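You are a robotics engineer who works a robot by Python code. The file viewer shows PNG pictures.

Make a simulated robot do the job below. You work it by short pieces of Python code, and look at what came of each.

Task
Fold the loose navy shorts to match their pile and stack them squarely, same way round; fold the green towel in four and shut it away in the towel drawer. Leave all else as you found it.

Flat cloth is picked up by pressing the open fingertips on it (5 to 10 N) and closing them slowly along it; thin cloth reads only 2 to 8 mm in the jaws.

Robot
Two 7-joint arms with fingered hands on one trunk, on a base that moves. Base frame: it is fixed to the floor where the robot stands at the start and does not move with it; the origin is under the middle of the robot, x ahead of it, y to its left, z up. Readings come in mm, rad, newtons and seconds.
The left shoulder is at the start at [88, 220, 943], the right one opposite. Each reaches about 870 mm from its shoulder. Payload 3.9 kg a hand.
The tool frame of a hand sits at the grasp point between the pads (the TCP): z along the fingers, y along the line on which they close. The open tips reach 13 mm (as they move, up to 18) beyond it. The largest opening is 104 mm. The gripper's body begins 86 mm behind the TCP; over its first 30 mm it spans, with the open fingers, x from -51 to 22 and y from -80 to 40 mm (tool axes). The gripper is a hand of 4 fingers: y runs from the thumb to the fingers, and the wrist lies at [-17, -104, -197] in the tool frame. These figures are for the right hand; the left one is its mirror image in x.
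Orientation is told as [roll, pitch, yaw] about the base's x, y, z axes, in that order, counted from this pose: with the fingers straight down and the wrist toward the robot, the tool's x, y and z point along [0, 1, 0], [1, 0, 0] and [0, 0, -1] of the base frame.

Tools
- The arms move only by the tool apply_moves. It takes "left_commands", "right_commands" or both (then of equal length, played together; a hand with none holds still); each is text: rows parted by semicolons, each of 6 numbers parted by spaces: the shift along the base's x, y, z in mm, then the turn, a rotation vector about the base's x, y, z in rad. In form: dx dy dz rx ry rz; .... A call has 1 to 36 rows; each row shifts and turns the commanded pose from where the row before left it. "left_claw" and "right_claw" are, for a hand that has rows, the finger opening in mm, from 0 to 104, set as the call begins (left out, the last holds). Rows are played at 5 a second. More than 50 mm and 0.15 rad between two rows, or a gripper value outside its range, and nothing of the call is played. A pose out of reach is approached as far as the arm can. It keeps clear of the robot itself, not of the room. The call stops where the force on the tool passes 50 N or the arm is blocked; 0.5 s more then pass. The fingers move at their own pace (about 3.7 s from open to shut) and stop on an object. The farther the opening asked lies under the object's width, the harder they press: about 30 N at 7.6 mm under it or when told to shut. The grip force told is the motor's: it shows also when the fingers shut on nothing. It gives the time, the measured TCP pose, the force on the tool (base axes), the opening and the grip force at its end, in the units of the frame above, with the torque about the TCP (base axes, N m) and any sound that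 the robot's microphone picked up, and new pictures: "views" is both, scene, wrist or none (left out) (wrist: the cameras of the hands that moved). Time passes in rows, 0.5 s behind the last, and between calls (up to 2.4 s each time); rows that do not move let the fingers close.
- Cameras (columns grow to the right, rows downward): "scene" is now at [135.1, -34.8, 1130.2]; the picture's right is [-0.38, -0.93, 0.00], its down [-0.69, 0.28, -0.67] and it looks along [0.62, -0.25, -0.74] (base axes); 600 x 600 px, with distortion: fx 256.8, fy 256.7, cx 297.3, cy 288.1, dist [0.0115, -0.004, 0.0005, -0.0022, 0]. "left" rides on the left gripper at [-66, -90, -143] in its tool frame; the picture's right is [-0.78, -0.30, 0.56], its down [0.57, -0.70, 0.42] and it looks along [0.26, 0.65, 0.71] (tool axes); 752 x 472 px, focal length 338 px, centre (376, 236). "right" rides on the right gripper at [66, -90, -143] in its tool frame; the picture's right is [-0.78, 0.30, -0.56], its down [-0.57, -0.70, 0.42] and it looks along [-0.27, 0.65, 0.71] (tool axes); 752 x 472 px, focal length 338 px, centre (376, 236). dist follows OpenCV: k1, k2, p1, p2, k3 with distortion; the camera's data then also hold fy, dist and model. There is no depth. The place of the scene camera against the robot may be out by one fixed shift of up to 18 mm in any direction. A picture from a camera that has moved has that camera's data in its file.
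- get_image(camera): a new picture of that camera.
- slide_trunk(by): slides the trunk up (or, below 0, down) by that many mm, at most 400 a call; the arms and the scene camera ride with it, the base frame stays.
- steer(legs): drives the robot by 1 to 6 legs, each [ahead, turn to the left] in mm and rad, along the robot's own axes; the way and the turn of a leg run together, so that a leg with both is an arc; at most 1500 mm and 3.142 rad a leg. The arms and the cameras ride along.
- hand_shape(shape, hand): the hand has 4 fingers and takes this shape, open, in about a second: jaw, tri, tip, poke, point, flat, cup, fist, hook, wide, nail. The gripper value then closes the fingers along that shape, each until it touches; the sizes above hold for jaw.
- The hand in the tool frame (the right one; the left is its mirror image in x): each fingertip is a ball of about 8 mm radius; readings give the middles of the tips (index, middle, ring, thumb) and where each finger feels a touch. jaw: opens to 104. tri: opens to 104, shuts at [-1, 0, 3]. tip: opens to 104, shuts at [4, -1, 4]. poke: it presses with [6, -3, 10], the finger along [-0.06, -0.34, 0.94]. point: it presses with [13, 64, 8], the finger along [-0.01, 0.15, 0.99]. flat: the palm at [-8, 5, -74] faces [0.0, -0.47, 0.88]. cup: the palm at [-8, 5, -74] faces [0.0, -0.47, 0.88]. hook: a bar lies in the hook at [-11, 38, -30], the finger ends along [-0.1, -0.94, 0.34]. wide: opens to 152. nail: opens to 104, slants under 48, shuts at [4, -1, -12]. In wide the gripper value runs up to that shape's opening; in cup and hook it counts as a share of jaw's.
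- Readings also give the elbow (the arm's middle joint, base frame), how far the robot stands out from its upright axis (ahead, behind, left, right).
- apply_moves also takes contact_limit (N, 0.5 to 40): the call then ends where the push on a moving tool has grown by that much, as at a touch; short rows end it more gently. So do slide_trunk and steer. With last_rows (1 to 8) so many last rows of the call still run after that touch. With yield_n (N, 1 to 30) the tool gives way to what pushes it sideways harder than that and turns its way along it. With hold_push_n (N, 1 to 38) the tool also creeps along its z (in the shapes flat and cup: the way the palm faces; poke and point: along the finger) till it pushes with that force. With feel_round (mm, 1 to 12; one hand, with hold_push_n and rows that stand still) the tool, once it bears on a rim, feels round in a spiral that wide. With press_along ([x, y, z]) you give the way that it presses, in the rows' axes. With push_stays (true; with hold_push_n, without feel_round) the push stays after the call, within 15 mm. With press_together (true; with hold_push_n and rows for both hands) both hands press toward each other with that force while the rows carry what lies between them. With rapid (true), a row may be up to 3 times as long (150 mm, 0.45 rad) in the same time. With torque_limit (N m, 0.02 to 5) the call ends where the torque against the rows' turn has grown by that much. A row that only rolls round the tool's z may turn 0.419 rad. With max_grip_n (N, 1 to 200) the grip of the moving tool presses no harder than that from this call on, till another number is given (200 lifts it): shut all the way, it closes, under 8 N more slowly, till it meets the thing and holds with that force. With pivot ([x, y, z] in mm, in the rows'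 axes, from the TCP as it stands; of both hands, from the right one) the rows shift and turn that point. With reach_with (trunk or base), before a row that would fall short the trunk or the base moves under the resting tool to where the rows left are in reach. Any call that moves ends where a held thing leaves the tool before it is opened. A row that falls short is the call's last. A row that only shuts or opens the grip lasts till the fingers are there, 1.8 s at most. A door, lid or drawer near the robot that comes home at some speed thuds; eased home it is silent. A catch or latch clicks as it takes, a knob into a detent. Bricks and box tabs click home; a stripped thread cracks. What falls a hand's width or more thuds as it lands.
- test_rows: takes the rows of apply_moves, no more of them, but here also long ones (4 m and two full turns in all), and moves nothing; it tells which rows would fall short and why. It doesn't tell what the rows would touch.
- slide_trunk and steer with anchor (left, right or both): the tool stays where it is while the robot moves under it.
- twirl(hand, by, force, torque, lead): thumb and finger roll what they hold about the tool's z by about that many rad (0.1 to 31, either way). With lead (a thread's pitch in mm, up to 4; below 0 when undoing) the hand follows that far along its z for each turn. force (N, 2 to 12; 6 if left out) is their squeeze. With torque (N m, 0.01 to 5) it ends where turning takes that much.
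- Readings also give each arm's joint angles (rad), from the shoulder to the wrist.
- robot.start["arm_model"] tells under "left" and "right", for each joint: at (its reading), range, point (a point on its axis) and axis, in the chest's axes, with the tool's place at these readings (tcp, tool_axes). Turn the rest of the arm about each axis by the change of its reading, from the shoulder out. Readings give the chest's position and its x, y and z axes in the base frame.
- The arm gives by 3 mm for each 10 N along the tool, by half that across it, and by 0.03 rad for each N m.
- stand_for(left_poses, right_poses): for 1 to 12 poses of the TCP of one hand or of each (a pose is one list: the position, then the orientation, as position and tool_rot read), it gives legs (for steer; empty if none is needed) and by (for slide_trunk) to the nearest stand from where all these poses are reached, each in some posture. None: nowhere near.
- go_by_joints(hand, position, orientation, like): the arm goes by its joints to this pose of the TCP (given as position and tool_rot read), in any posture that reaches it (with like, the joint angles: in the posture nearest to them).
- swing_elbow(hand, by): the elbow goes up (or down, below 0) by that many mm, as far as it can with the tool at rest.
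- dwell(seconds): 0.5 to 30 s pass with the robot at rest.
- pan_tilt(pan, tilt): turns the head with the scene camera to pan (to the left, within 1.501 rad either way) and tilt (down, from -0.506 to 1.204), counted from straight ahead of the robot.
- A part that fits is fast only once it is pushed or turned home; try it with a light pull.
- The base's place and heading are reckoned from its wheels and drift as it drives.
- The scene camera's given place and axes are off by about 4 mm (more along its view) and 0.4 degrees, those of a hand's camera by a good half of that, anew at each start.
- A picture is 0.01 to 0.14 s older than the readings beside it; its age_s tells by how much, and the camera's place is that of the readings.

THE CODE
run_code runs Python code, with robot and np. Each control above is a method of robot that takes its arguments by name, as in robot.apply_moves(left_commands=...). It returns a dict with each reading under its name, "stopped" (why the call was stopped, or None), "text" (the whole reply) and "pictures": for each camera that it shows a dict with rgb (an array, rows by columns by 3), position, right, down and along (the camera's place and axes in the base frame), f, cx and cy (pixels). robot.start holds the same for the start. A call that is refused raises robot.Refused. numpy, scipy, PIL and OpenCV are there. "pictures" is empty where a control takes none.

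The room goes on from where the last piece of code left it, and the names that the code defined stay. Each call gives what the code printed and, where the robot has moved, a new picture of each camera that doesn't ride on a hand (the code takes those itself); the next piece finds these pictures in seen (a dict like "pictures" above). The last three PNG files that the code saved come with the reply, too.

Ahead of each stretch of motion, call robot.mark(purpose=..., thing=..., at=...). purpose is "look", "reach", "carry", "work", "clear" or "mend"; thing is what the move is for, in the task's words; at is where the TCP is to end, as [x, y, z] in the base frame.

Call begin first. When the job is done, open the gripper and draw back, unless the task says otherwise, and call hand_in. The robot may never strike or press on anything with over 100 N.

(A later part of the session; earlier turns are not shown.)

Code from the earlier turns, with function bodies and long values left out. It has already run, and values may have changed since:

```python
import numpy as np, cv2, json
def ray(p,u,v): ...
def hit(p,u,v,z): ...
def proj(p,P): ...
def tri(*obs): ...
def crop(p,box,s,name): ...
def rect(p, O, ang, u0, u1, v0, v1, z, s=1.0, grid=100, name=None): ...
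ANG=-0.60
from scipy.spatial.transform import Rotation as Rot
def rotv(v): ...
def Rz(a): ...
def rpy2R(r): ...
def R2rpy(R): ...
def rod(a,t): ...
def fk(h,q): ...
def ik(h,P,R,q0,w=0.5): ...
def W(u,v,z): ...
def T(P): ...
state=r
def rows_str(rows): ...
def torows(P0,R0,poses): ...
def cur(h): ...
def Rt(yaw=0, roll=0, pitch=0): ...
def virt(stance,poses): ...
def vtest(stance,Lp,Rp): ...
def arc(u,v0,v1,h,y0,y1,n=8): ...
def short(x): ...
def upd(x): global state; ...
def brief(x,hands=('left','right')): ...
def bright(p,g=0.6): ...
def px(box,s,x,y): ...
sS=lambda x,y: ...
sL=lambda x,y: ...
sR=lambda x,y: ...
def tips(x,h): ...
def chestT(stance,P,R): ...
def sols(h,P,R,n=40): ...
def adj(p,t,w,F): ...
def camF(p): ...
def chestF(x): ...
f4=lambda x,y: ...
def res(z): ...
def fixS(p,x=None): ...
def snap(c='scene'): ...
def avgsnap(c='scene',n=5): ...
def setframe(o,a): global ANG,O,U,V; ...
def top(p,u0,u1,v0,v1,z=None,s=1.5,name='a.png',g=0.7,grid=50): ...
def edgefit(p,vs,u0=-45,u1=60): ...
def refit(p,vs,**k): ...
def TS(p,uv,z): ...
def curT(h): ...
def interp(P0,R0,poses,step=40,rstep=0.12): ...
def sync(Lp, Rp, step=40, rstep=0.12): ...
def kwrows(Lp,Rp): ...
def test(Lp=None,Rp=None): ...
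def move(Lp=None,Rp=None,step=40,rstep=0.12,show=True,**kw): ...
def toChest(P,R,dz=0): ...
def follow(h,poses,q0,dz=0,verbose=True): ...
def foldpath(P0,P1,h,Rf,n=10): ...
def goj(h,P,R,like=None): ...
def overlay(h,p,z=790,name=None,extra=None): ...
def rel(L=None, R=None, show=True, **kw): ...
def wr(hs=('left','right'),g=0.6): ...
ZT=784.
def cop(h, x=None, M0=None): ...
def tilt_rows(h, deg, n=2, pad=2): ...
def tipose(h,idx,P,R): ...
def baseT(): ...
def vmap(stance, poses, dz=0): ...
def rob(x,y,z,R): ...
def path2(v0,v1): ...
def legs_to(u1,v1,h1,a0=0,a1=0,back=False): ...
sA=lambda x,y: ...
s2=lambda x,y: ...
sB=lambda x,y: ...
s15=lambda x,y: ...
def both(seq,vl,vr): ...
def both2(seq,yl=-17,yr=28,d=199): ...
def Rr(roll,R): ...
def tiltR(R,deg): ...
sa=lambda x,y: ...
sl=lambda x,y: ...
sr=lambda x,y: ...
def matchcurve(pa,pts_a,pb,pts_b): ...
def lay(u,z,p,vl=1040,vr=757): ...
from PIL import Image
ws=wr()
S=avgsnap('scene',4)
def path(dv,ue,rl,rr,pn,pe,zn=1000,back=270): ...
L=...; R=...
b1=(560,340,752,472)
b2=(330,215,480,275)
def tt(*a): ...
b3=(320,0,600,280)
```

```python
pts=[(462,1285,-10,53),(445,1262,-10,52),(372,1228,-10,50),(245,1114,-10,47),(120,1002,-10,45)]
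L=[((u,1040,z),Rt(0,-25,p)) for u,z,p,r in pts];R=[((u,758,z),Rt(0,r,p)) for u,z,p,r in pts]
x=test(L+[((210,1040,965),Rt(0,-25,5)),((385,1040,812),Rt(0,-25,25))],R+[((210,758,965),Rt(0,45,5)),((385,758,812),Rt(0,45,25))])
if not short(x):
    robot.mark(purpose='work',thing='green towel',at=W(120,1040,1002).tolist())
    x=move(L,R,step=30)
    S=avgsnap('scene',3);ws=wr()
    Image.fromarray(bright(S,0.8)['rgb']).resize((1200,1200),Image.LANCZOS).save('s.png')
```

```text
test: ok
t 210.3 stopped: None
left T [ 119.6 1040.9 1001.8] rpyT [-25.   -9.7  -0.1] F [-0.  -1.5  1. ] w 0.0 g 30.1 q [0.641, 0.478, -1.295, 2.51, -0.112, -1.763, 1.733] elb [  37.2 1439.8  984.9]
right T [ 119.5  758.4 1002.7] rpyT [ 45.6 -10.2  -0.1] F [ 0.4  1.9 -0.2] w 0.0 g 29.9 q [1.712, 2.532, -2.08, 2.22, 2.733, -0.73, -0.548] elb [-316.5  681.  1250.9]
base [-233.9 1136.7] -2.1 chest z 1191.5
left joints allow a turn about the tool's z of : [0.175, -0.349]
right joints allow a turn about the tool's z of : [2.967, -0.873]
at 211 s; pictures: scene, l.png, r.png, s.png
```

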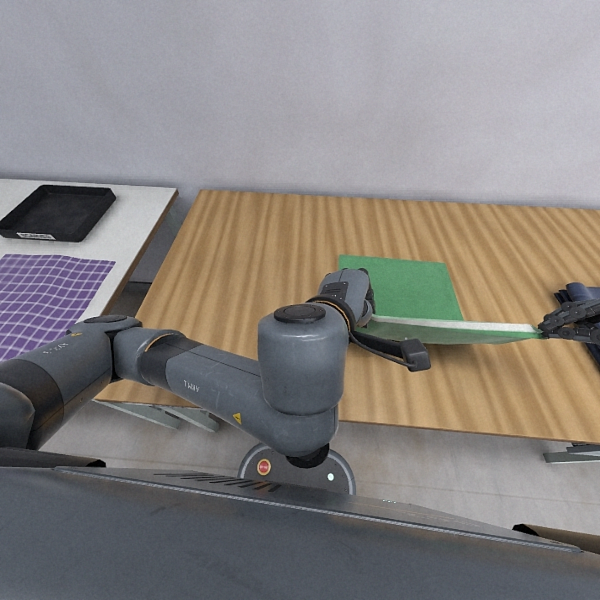

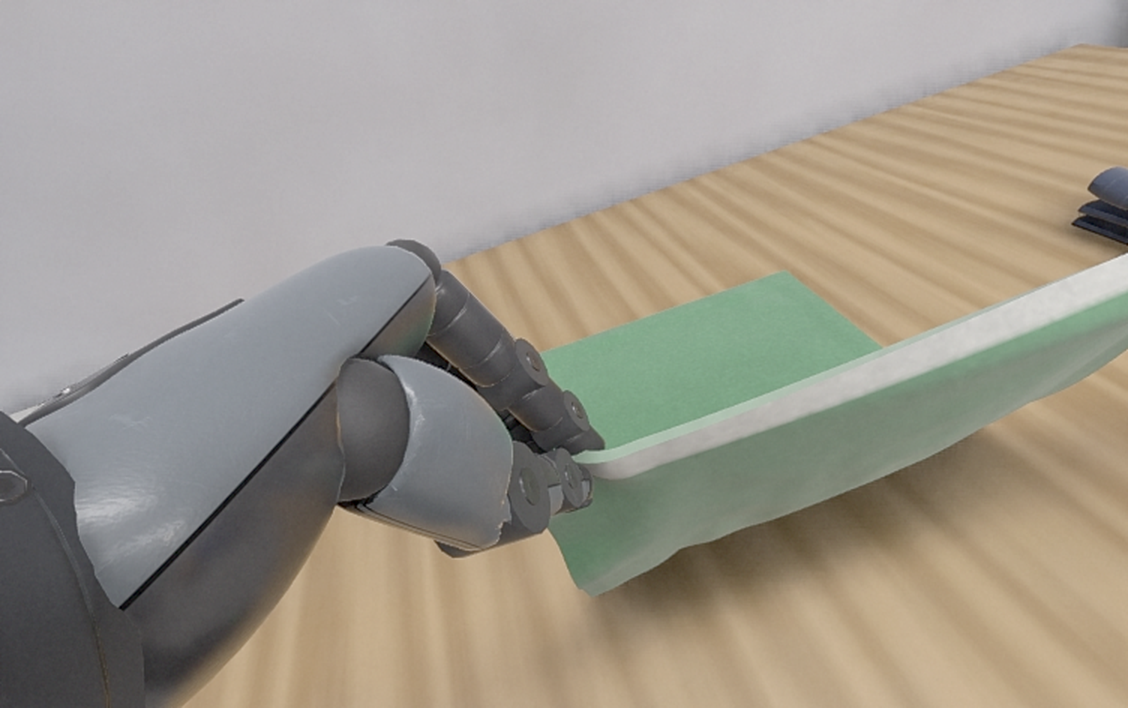

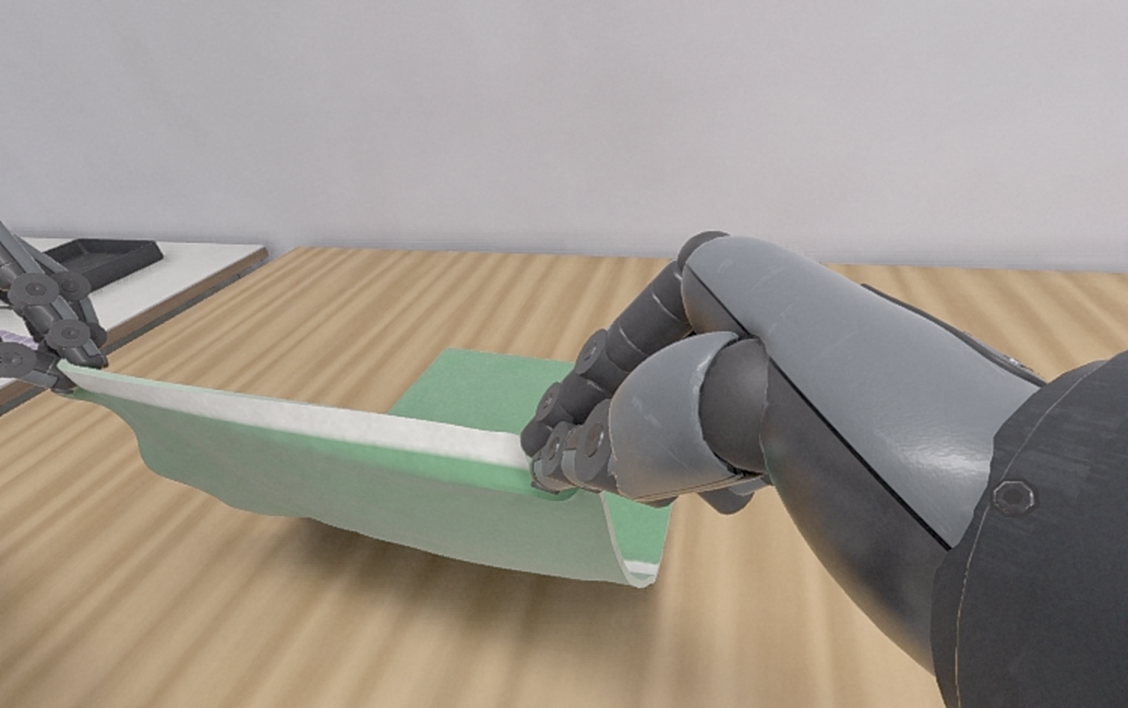

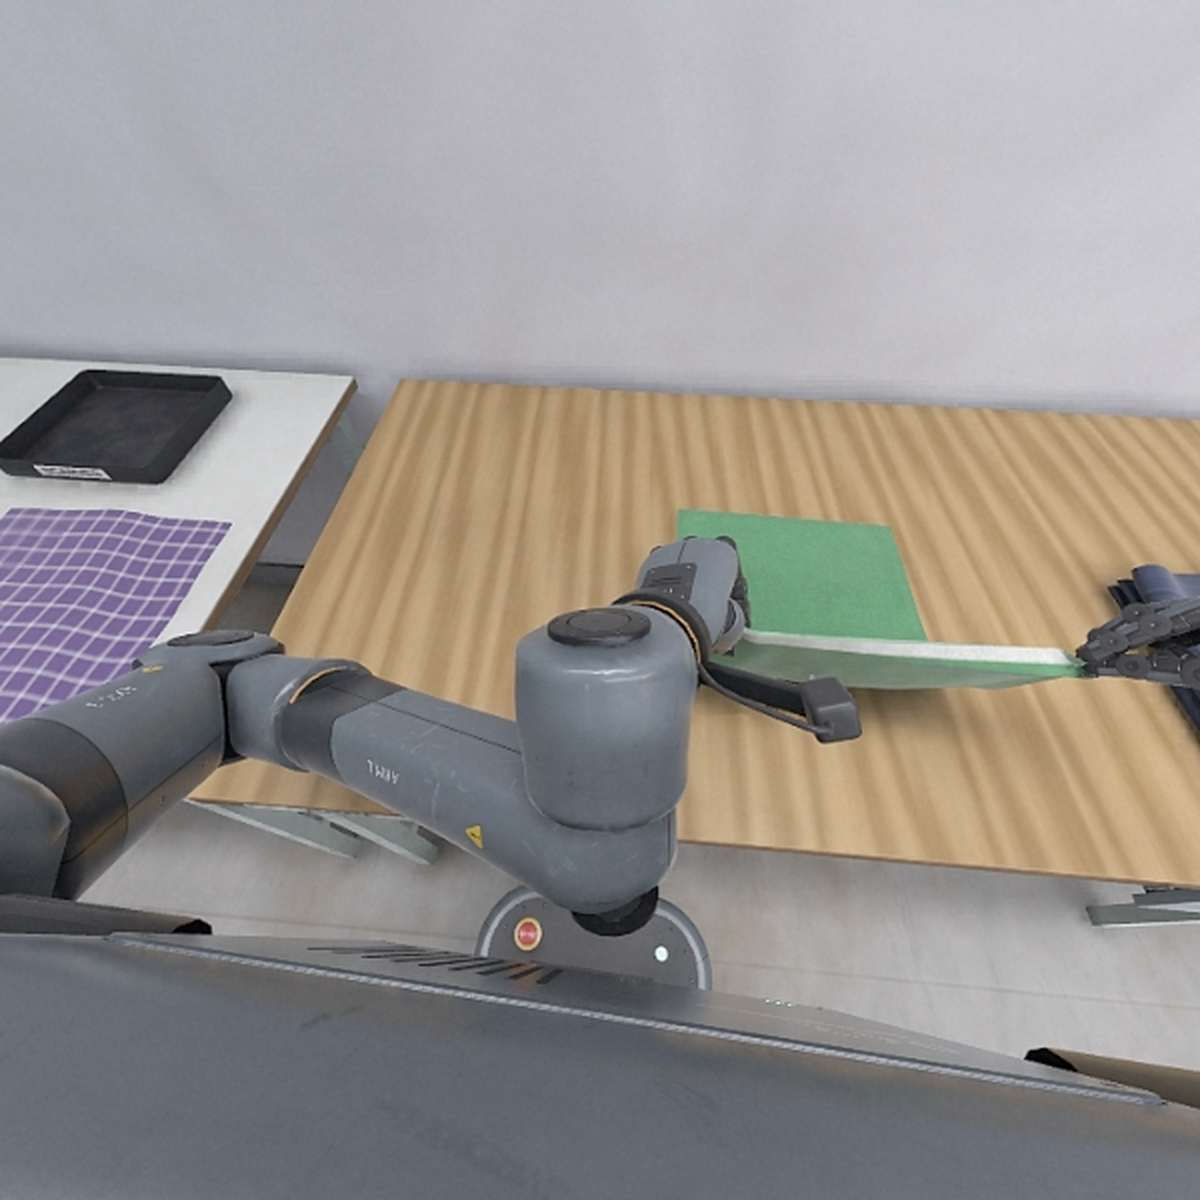

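```python
print('scene',TS(S,(678/2-.25,510/2-.25),788),TS(S,(889/2-.25,526/2-.25),788),TS(S,(926/2-.25,638/2-.25),788))
print('L cam R corner',TS(ws['left'],s15(786,271),788),TS(ws['left'],s15(884,346),788),TS(ws['left'],s15(545,352),788))
print('R cam L corner',TS(ws['right'],s15(446,348),788),TS(ws['right'],s15(390,412),788),TS(ws['right'],s15(575,362),788),'stripe',TS(ws['right'],s15(659,568),790),TS(ws['right'],s15(671,510),788))
crop(bright(ws['right'],0.6),(0,200,150,330),7,'a.png')
crop(bright(ws['right'],0.6),(320,260,470,400),7,'b.png')
crop(bright(S,0.6),(500,290,600,360),10,'c.png')
```

```text
scene [ 452.  1051.3  788. ] [446.  737.7 788. ] [256.3 738.2 788. ]
L cam R corner [434.6 735.3 788. ] [285.5 735.5 788. ] [ 445.4 1024.1  788. ]
R cam L corner [ 456.7 1057.4  788. ] [ 330.5 1056.2  788. ] [456.1 881.9 788. ] stripe [218.2 741.6 790. ] [272.6 741.4 788. ]
at 211 s; pictures: a.png, b.png, c.png
```

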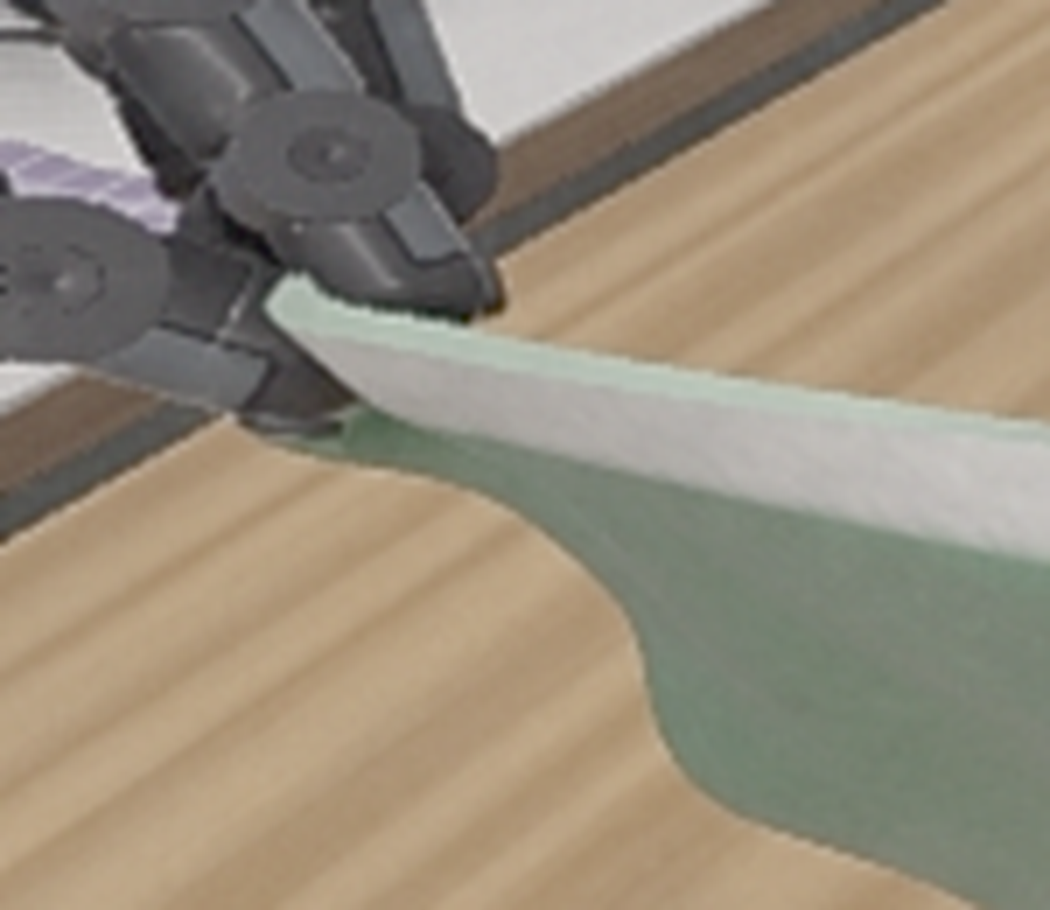

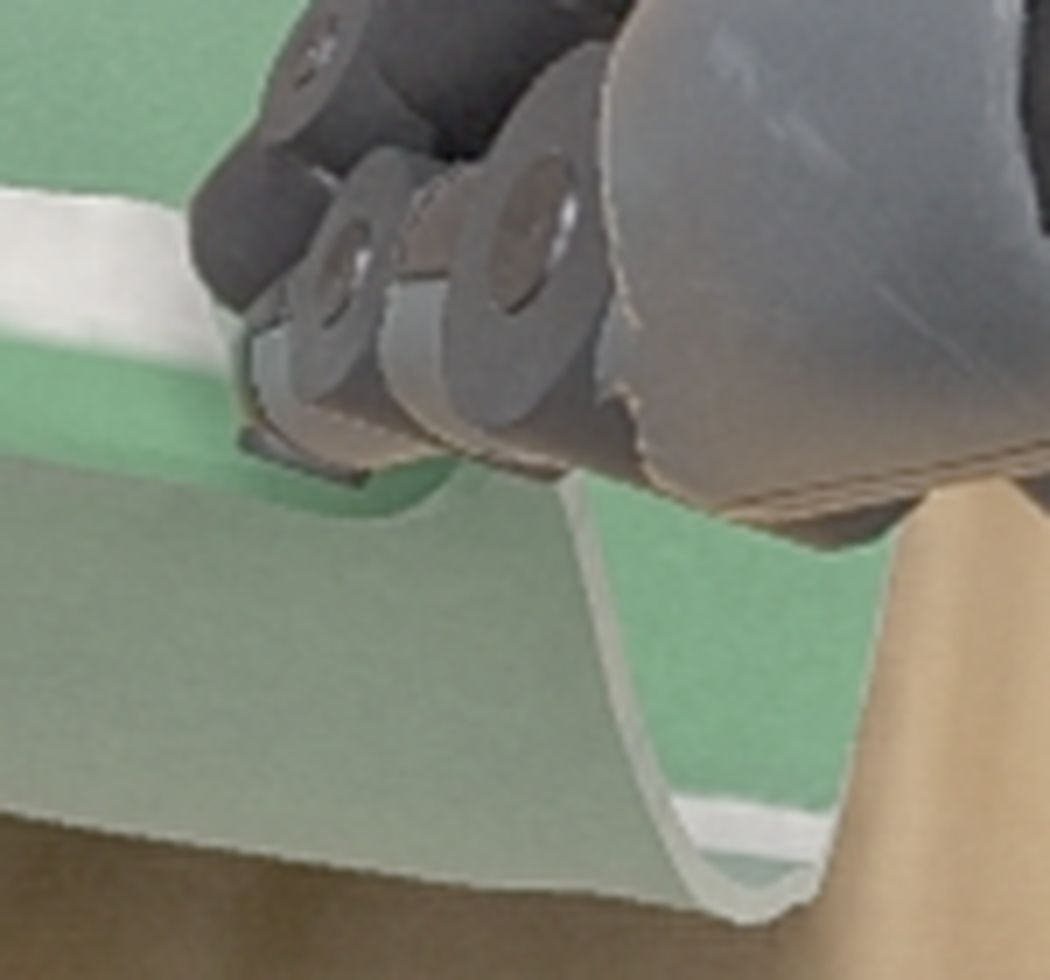

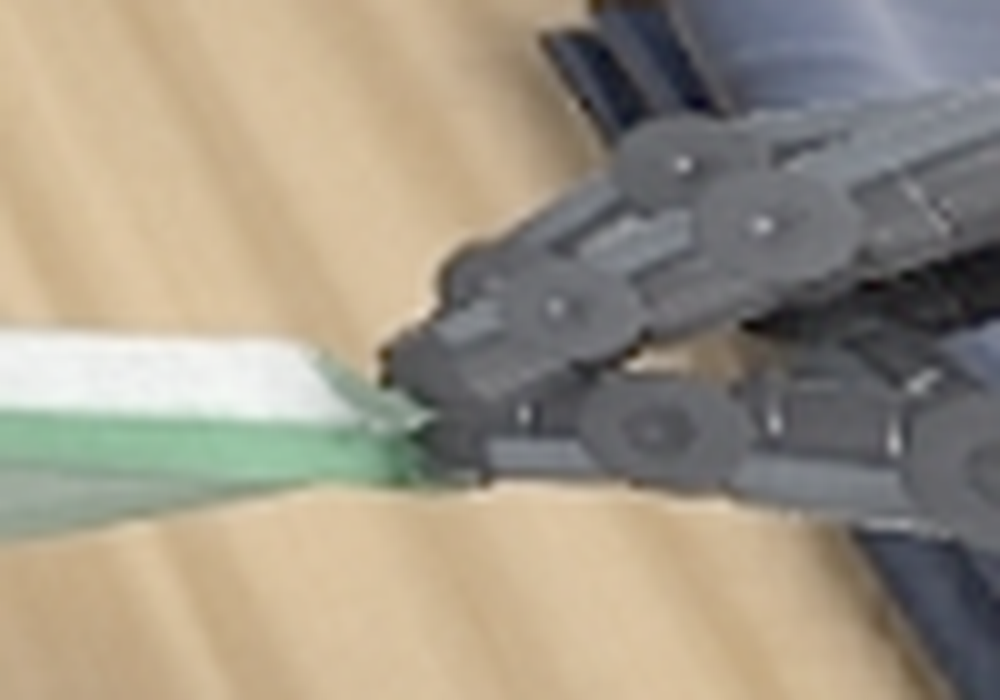

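```python
def fpath(ul,ur,rr,pe,rl=-25):
    pts=[(215,1005,0,-5),(300,965,.3,0),(372,890,.7,pe*.6),(415,830,1,pe)]
    L=[((u+4*k,1038,z),Rt(0,rl,p)) for u,z,k,p in pts]+[((ul,1038,812),Rt(0,rl,pe))]
    R=[((u-4*k,756,z),Rt(0,45+(rr-45)*k,p)) for u,z,k,p in pts]+[((ur,756,812),Rt(0,rr,pe))]
    return L,R
for rr,pe in [(45,15),(40,15),(40,20),(35,20),(35,25),(30,25)]:
    L,R=fpath(432,424,rr,pe);print(rr,pe);test(L,R)
# top edge and band in the middle of the held edge
def onplane(p,uv,u):
    a=T(p['position']);b=TS(p,uv,700);return a+(b-a)*(u-a[0])/(b[0]-a[0])
for y in (335,415): print(onplane(S,px((500,290,600,360),10,100,y),120))
for h in ('left','right'): print([T(t) for t in tips(state,h)])
print([onplane(ws['right'],px((0,200,150,330),7,x,y),120) for x,y in [(270,305),(400,420),(700,385),(700,480)]])
print([onplane(ws['right'],px((320,260,470,400),7,x,y),120) for x,y in [(100,198),(100,355)]])
```

```text
45 15
test: {'right': 'row 2, 3, 4, 5 (row 2: joint 5 at its end (1 is at the shoulder); short by 52.0 mm and 0.052 rad; the last pose is in reach with the trunk moved by -50.0 mm; with reach_with the robot looks for a place from which the rows are in reach)'}
40 15
test: {'right': 'row 2, 3 (row 2: joint 5 at its end (1 is at the shoulder); short by 47.0 mm and 0.035 rad; another posture of the arm reaches the last pose; with reach_with the robot looks for a place from which the rows are in reach)'}
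40 20
test: {'right': 'row 2, 3, 5 (row 2: joint 5 at its end (1 is at the shoulder); short by 47.0 mm and 0.035 rad; the last pose is in reach with the trunk moved by -50.0 mm; with reach_with the robot looks for a place from which the rows are in reach)'}
35 20
test: ok
35 25
test: {'right': 'row 5 (row 5: the arm is stretched; short by 16.0 mm and 0.0 rad; the last pose is in reach with the trunk moved by -50.0 mm; with reach_with the robot looks for a place from which the rows are in reach)'}
30 25
test: {'right': 'row 5 (row 5: the arm is stretched; short by 9.0 mm and 0.0 rad; the last pose is in reach with the trunk moved by -50.0 mm; with reach_with the robot looks for a place from which the rows are in reach)'}
[ 120.   820.7 1010. ]
[120.  804.3 984.8]
[array([ 123.3, 1033.4, 1002.3]), array([ 126.2, 1049.5,  993.8]), array([ 121.5, 1066.8,  989.1]), array([ 113.7, 1042.2,  998.6])]
[array([ 121.8,  765.9, 1004.9]), array([126.5, 754.8, 991.9]), array([ 110.7,  691.4, 1025.3]), array([116.8, 760.1, 997.5])]
[array([ 120. , 1043.1, 1005.5]), array([ 120. , 1035.6,  989.8]), array([ 120. ,  971.8, 1004.2]), array([120. , 984.5, 989.1])]
[array([ 120. ,  780.6, 1008.9]), array([120. , 784.2, 990.5])]
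at 211 s; pictures: scene
```

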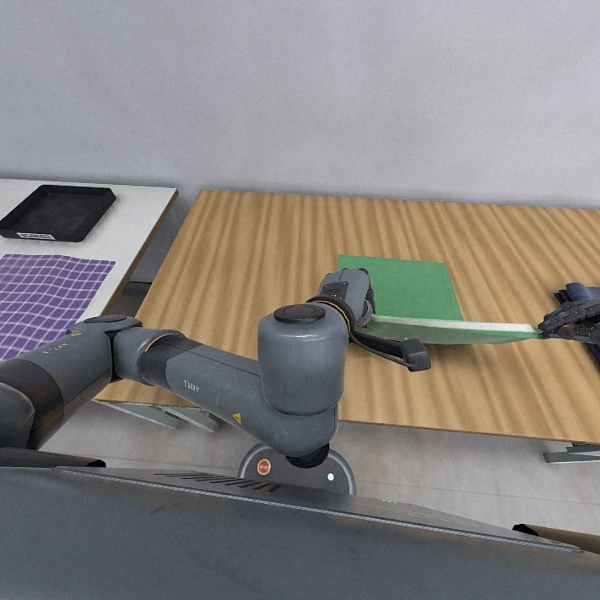

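```python
pts=[(165,1012,0,-8,42),(225,1003,0,-5,39),(300,965,.3,0,37),(372,892,.7,9,35),(413,835,1,14,35)]
L=[((u+4*k,1038,z),Rt(0,-25,p)) for u,z,k,p,r in pts]+[((431,1037,813),Rt(0,-25,16))]
R=[((u-4*k,756,z),Rt(0,r,p)) for u,z,k,p,r in pts]+[((424,755,812),Rt(0,35,16))]
a,b=sync(L,R,28,0.12)
x=robot.test_rows(**kwrows(a,b));print(short(x),len(a))
print([T(t) for t in x['left fingertips at the last pose, as now bent (base frame)']] if 'left fingertips at the last pose, as now bent (base frame)' in x else list(x.keys()))
print([T(t) for t in x['right fingertips at the last pose, as now bent (base frame)']])
if not short(x):
    robot.mark(purpose='work',thing='green towel',at=W(431,1037,813).tolist())
    x=move(L,R,step=28)
    S=avgsnap('scene',3);ws=wr()
    top(S,150,550,650,1150,z=792,s=2,name='a.png')
```

```text
{} 17
[array([ 435.1, 1029. ,  810. ]), array([ 434. , 1045.6,  804. ]), array([ 427.3, 1063.1,  800. ]), array([ 424.3, 1038.5,  812. ])]
[array([427.8, 763.5, 812. ]), array([425.7, 749.5, 800. ]), array([429.6, 693.8, 848. ]), array([419.5, 756.1, 809. ])]
t 214.5 stopped: None
left T [ 430.7 1036.7  813.1] rpyT [-25.   15.8  -0.2] F [-0.5 -1.1  1.6] w 0.0 g 29.9 q [0.927, 0.218, -0.915, 1.079, 0.757, -1.0, 1.122] elb [  97.9 1347.8 1034.8]
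right T [424.  755.8 811.6] rpyT [34.9 16.2  0.2] F [0.4 2.9 0.3] w 0.0 g 30.4 q [1.091, 0.899, -1.361, 0.646, 2.372, -0.934, -0.157] elb [  67.2  741.2 1135. ]
base [-233.9 1136.6] -2.1 chest z 1191.1
left joints allow a turn about the tool's z of : [1.047, -0.698]
right joints allow a turn about the tool's z of : [1.047, 0.0]
at 215 s; pictures: scene, l.png, r.png, a.png
```

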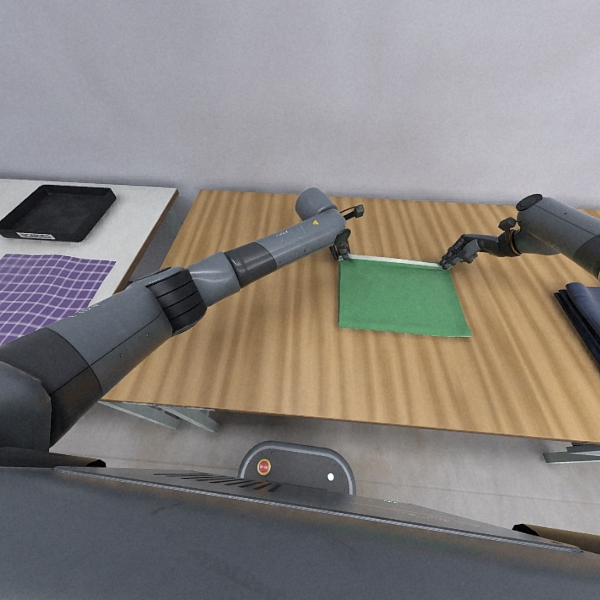

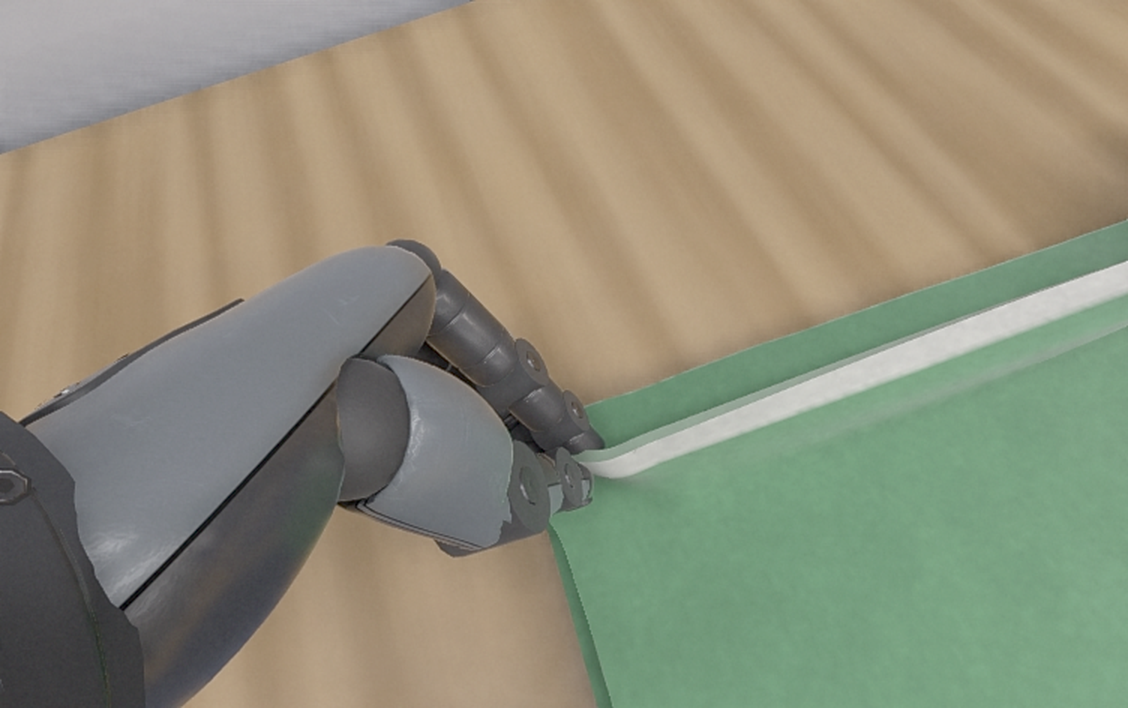

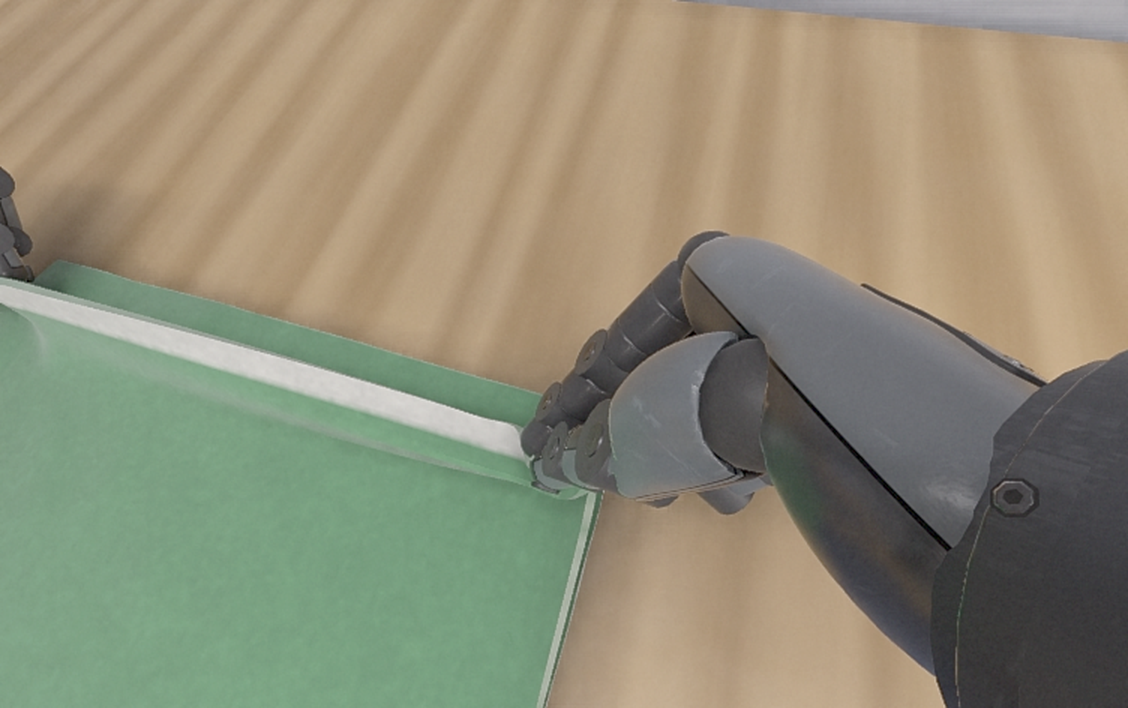

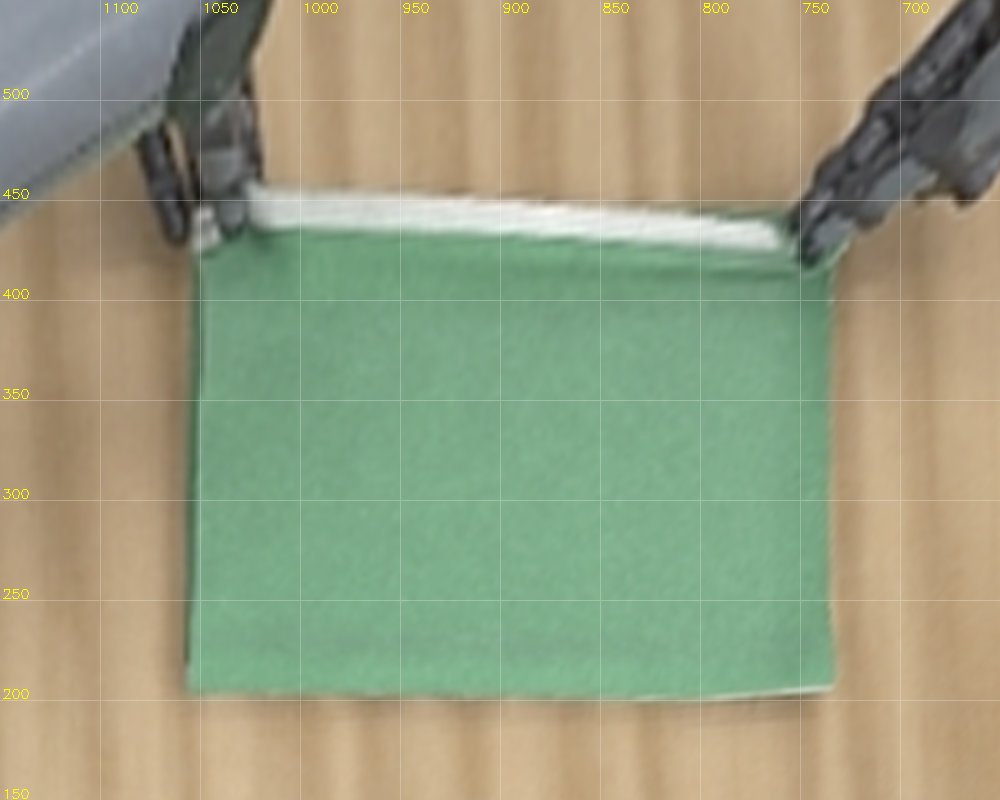

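```python
print('lower far L cam',[TS(ws['left'],s15(x,y),788) for x,y in [(590,406),(850,311),(1120,222)]])
print('lower far R cam',[TS(ws['right'],s15(x,y),788) for x,y in [(62,261),(300,324),(535,393)]])
print('top edge L cam',[TS(ws['left'],s15(x,y),818) for x,y in [(615,450),(850,357),(1120,262)]])
print('top edge R cam',[TS(ws['right'],s15(x,y),818) for x,y in [(10,279),(300,360),(510,423)]])
print('side',[TS(ws['left'],s15(x,y),788) for x,y in [(552,535),(597,705)]],[TS(ws['left'],s15(x,y),793) for x,y in [(560,535),(611,705)]])
print('side',[TS(ws['right'],s15(x,y),786) for x,y in [(603,500),(549,705)]],[TS(ws['right'],s15(x,y),793) for x,y in [(588,500),(536,705)]])
# fold 2 poses: mid-line pinch
for name,Lp,Rp in [('Lfar-90 Rnear-90',((422,897,800),Rt(-90)),((228,897,800),Rt(-90))),('Lfar-90 Rnear+90',((422,897,800),Rt(-90)),((228,897,800),Rt(90))),('Lnear-90 Rfar+90',((228,897,800),Rt(-90)),((422,897,800),Rt(90)))]:
    print(name)
    for h,p in(('left',Lp),('right',Rp)):
        q=follow(h,[((np.array(curT(h)[0])+[0,0,80]),curT(h)[1]),(np.array(p[0])+[0,0,80],Rot.from_matrix(p[1]).as_matrix()),p],state[h+'_joint angles'])
```

```text
lower far L cam [array([ 452.6, 1020.8,  788. ]), array([451.6, 899.9, 788. ]), array([446.3, 769.3, 788. ])]
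lower far R cam [array([ 457.3, 1047.9,  788. ]), array([455.7, 898.4, 788. ]), array([451.4, 778.2, 788. ])]
top edge L cam [array([ 424.6, 1020.9,  818. ]), array([425.7, 930.4, 818. ]), array([423. , 821.9, 818. ])]
top edge R cam [array([ 430.9, 1017. ,  818. ]), array([429.5, 864.2, 818. ]), array([427.1, 775.8, 818. ])]
side [array([ 409.6, 1052.9,  788. ]), array([ 353.5, 1056.3,  788. ])] [array([ 408. , 1049.6,  793. ]), array([ 352.8, 1051.5,  793. ])]
side [array([416.3, 738.9, 786. ]), array([347.1, 739. , 786. ])] [array([413.5, 743.9, 793. ]), array([347. , 742.7, 793. ])]
Lfar-90 Rnear-90
[ 430.7 1036.7  893.1] [ 0.98  0.29 -0.85  1.25  0.79 -1.17  1.17] e0.0 [ 111.6 1363.  1054.7]
[422 897 880] [ 1.44 -0.17 -0.94  0.36  1.58 -0.95 -0.93] e30.3 [ 105.2 1202.6 1149. ]
[422 897 800] [ 1.32 -0.19 -1.03  0.36  1.59 -0.79 -0.99] e45.6 [  96.2 1206.2 1114.2]
[424.  755.8 891.6] [ 1.2   1.11 -1.43  0.94  2.35 -0.92  0.02] e0.0 [  45.6  705.1 1187.8]
[228 897 880] [ 1.34  1.1  -1.66  2.18  1.21 -1.79  2.94] e0.1 [  55.9  714.7 1210.8]
[228 897 800] [ 1.23  0.98 -1.76  2.04  1.08 -1.69  2.97] e0.0 [  67.   730.3 1169.2]
Lfar-90 Rnear+90
[ 430.7 1036.7  893.1] [ 0.98  0.29 -0.85  1.25  0.79 -1.17  1.17] e0.0 [ 111.6 1363.  1054.7]
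[422 897 880] [ 1.44 -0.17 -0.94  0.36  1.58 -0.95 -0.93] e30.3 [ 105.2 1202.6 1149. ]
[422 897 800] [ 1.32 -0.19 -1.03  0.36  1.59 -0.79 -0.99] e45.6 [  96.2 1206.2 1114.2]
[424.  755.8 891.6] [ 1.2   1.11 -1.43  0.94  2.35 -0.92  0.02] e0.0 [  45.6  705.1 1187.8]
[228 897 880] [ 1.08  1.48 -1.33  1.99  2.16 -0.88 -1.17] e0.0 [ -41.3  648.5 1222.4]
[228 897 800] [ 0.98  1.35 -1.39  1.87  2.1  -0.78 -1.25] e0.0 [ -21.4  657.6 1183.6]
Lnear-90 Rfar+90
[ 430.7 1036.7  893.1] [ 0.98  0.29 -0.85  1.25  0.79 -1.17  1.17] e0.0 [ 111.6 1363.  1054.7]
[228 897 880] [ 1.04  0.18 -1.12  1.52  1.11 -1.05 -0.16] e0.0 [ 111.3 1326.9 1056.4]
[228 897 800] [ 0.96  0.13 -1.2   1.37  1.08 -0.92 -0.25] e0.0 [  93.7 1317.8 1031.2]
[424.  755.8 891.6] [ 1.2   1.11 -1.43  0.94  2.35 -0.92  0.02] e0.0 [  45.6  705.1 1187.8]
[422 897 880] [ 1.26  0.79 -1.26  0.88  2.19 -1.28 -1.44] e0.1 [  98.9  777.4 1166.9]
[422 897 800] [ 1.18  0.56 -1.2   0.51  2.13 -1.3  -1.63] e0.1 [ 112.4  832.5 1123.1]
at 215 s; pictures: none, as the robot has not moved
```

```python
robot.mark(purpose='clear',thing='green towel',at=W(410,1085,900).tolist())
Lr=[[1.5,0,0],[1.5,0,0],[1,0,1],[1,0,2],[1,0,2],[1,1,2],[2,4,4],[3,10,10],[2,16,22],[-8,16,28],[-20,10,25]]
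Rr_=[[a,-b,c] for a,b,c in Lr]
k={}
for h,w in(('left',Lr),('right',Rr_)): k[h+'_commands']=rows_str([np.r_[Rz(ANG)@np.array(a,float),0,0,0] for a in w])
t=robot.test_rows(**k);print(short(t))
if not short(t):
    x=rel(Lr,Rr_,left_claw=46,right_claw=46)
    S=avgsnap('scene',3);ws=wr()
    top(S,150,550,650,1150,z=792,s=2,name='a.png')
    print({k:v for k,v in x.items() if 'stand' in k or 'out' in k})
```

```text
{}
t 218.3 stopped: None
left T [ 417.2 1094.1  909.3] rpyT [-24.8  15.8  -0.1] F [-0.3  0.8  1.6] w 45.6 g 0.1 q [0.897, 0.459, -0.808, 1.471, 0.836, -1.236, 1.166] elb [  99.1 1418.4 1050. ]
right T [409.6 698.6 908.1] rpyT [34.7 16.1  0.1] F [ 0.7  0.4 -0.1] w 47.0 g 0.1 q [0.813, 0.932, -0.389, 0.857, 1.569, -1.318, 0.051] elb [  26.5  710.  1107.1]
base [-233.9 1136.7] -2.1 chest z 1192.1
left joints allow a turn about the tool's z of : [1.571, -1.222]
right joints allow a turn about the tool's z of : [1.222, -0.175]
{"left joints allow a turn about the tool's z of": [1.571, -1.222], "right joints allow a turn about the tool's z of": [1.222, -0.175], 'stands out': [730.0, 240.0, 370.0, 600.0]}
at 218 s; pictures: scene, l.png, r.png, a.png
```

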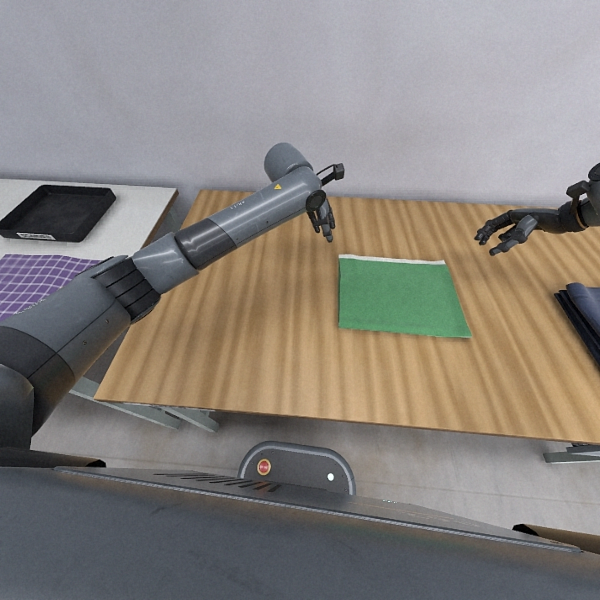

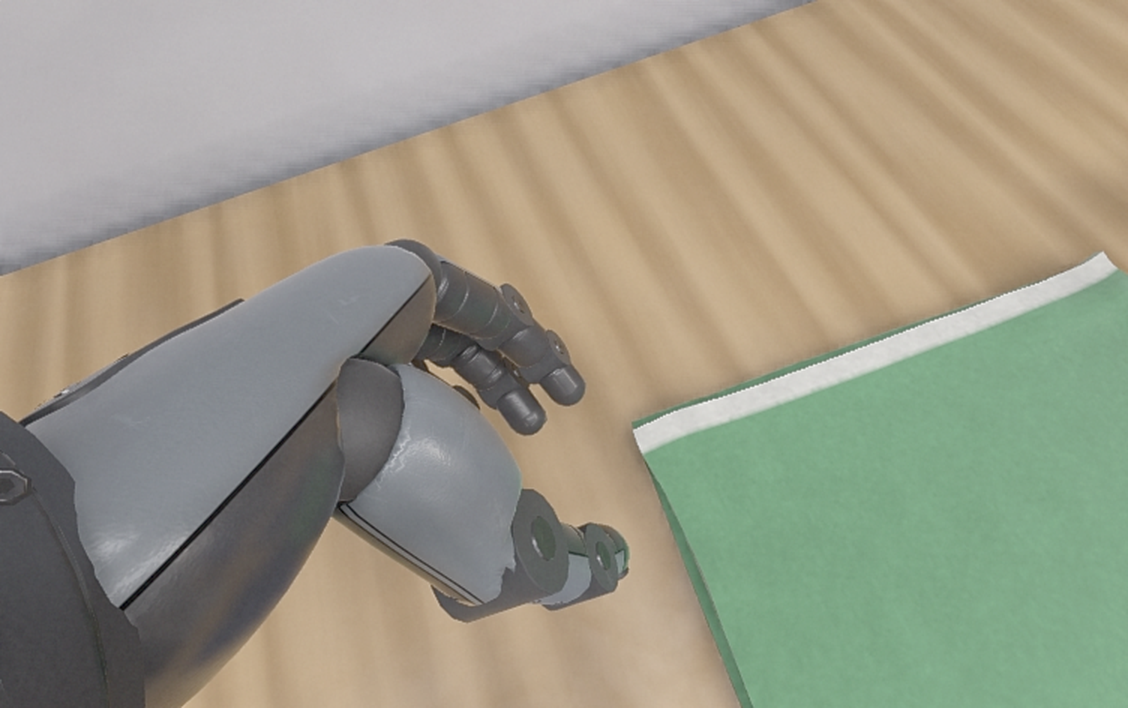

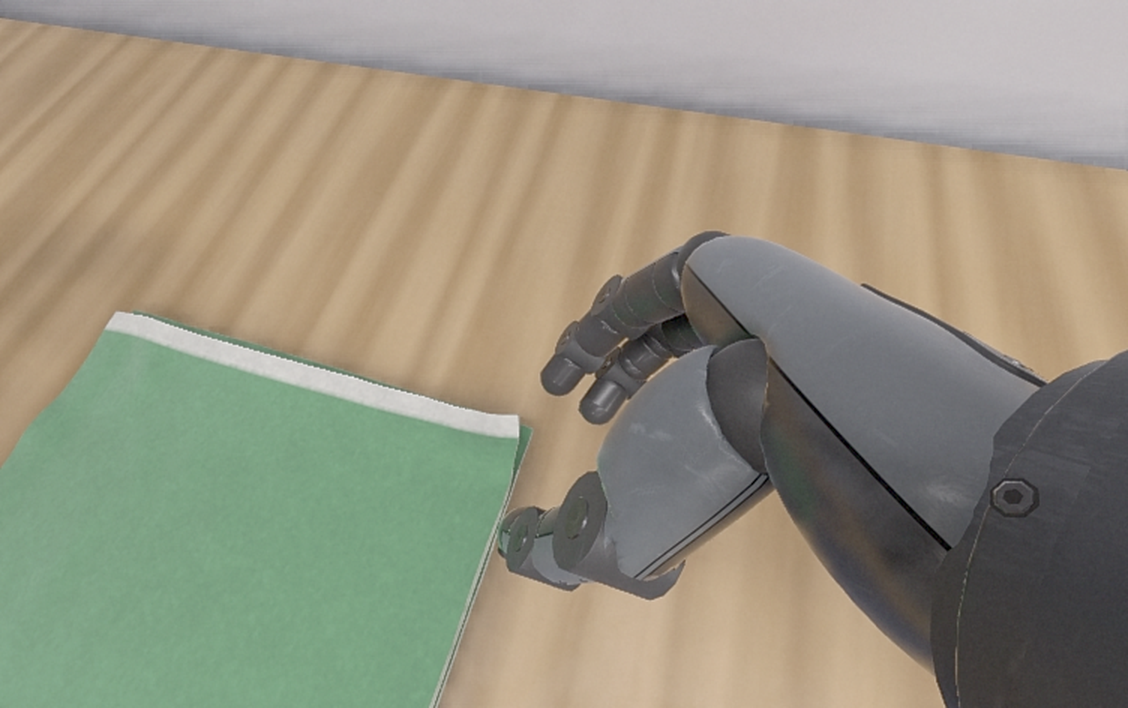

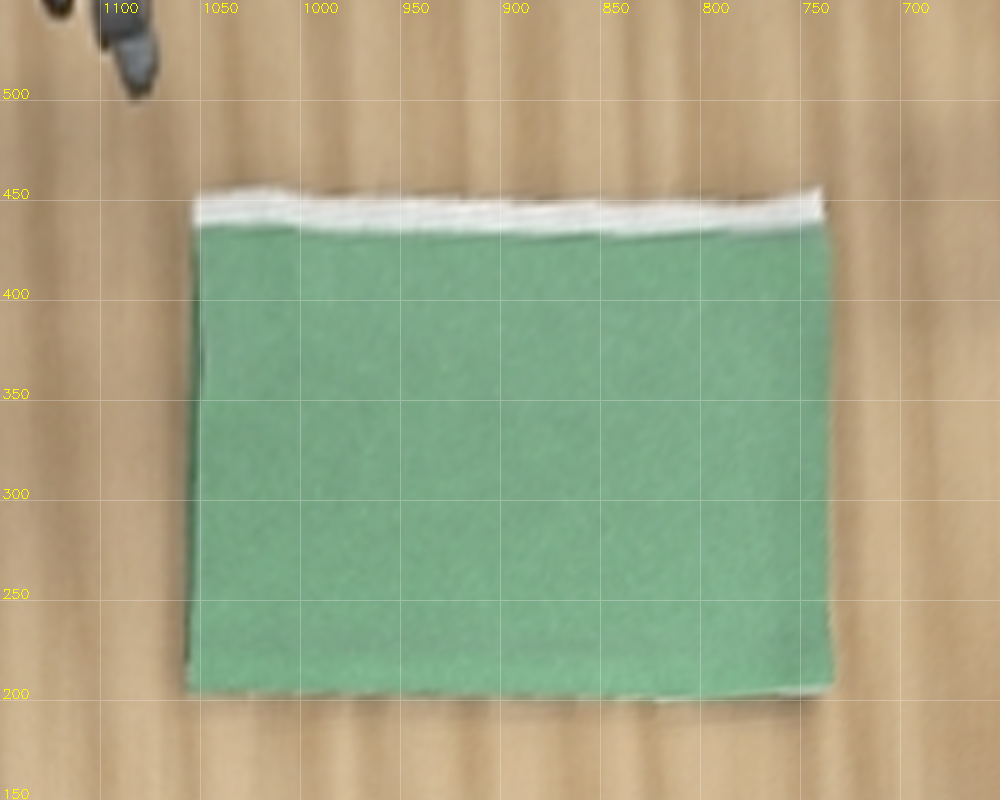

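```python
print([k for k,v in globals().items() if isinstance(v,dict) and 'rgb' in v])
p0=robot.start['pictures']['scene']
Image.fromarray(bright(p0,0.7)['rgb']).resize((1200,1200),Image.LANCZOS).save('s.png')
print('feet',[TS(S,uv,30).round(0) for uv in [(545,455),(545,460),(600,452),(178,425),(216,428)]])
Stowel=S
```

```text
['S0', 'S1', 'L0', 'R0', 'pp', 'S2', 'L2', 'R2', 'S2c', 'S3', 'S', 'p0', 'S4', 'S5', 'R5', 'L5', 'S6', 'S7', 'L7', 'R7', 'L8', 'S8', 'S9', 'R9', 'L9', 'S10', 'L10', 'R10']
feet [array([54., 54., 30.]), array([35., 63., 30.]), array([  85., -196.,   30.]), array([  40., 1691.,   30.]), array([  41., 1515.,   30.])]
at 218 s; pictures: s.png
```

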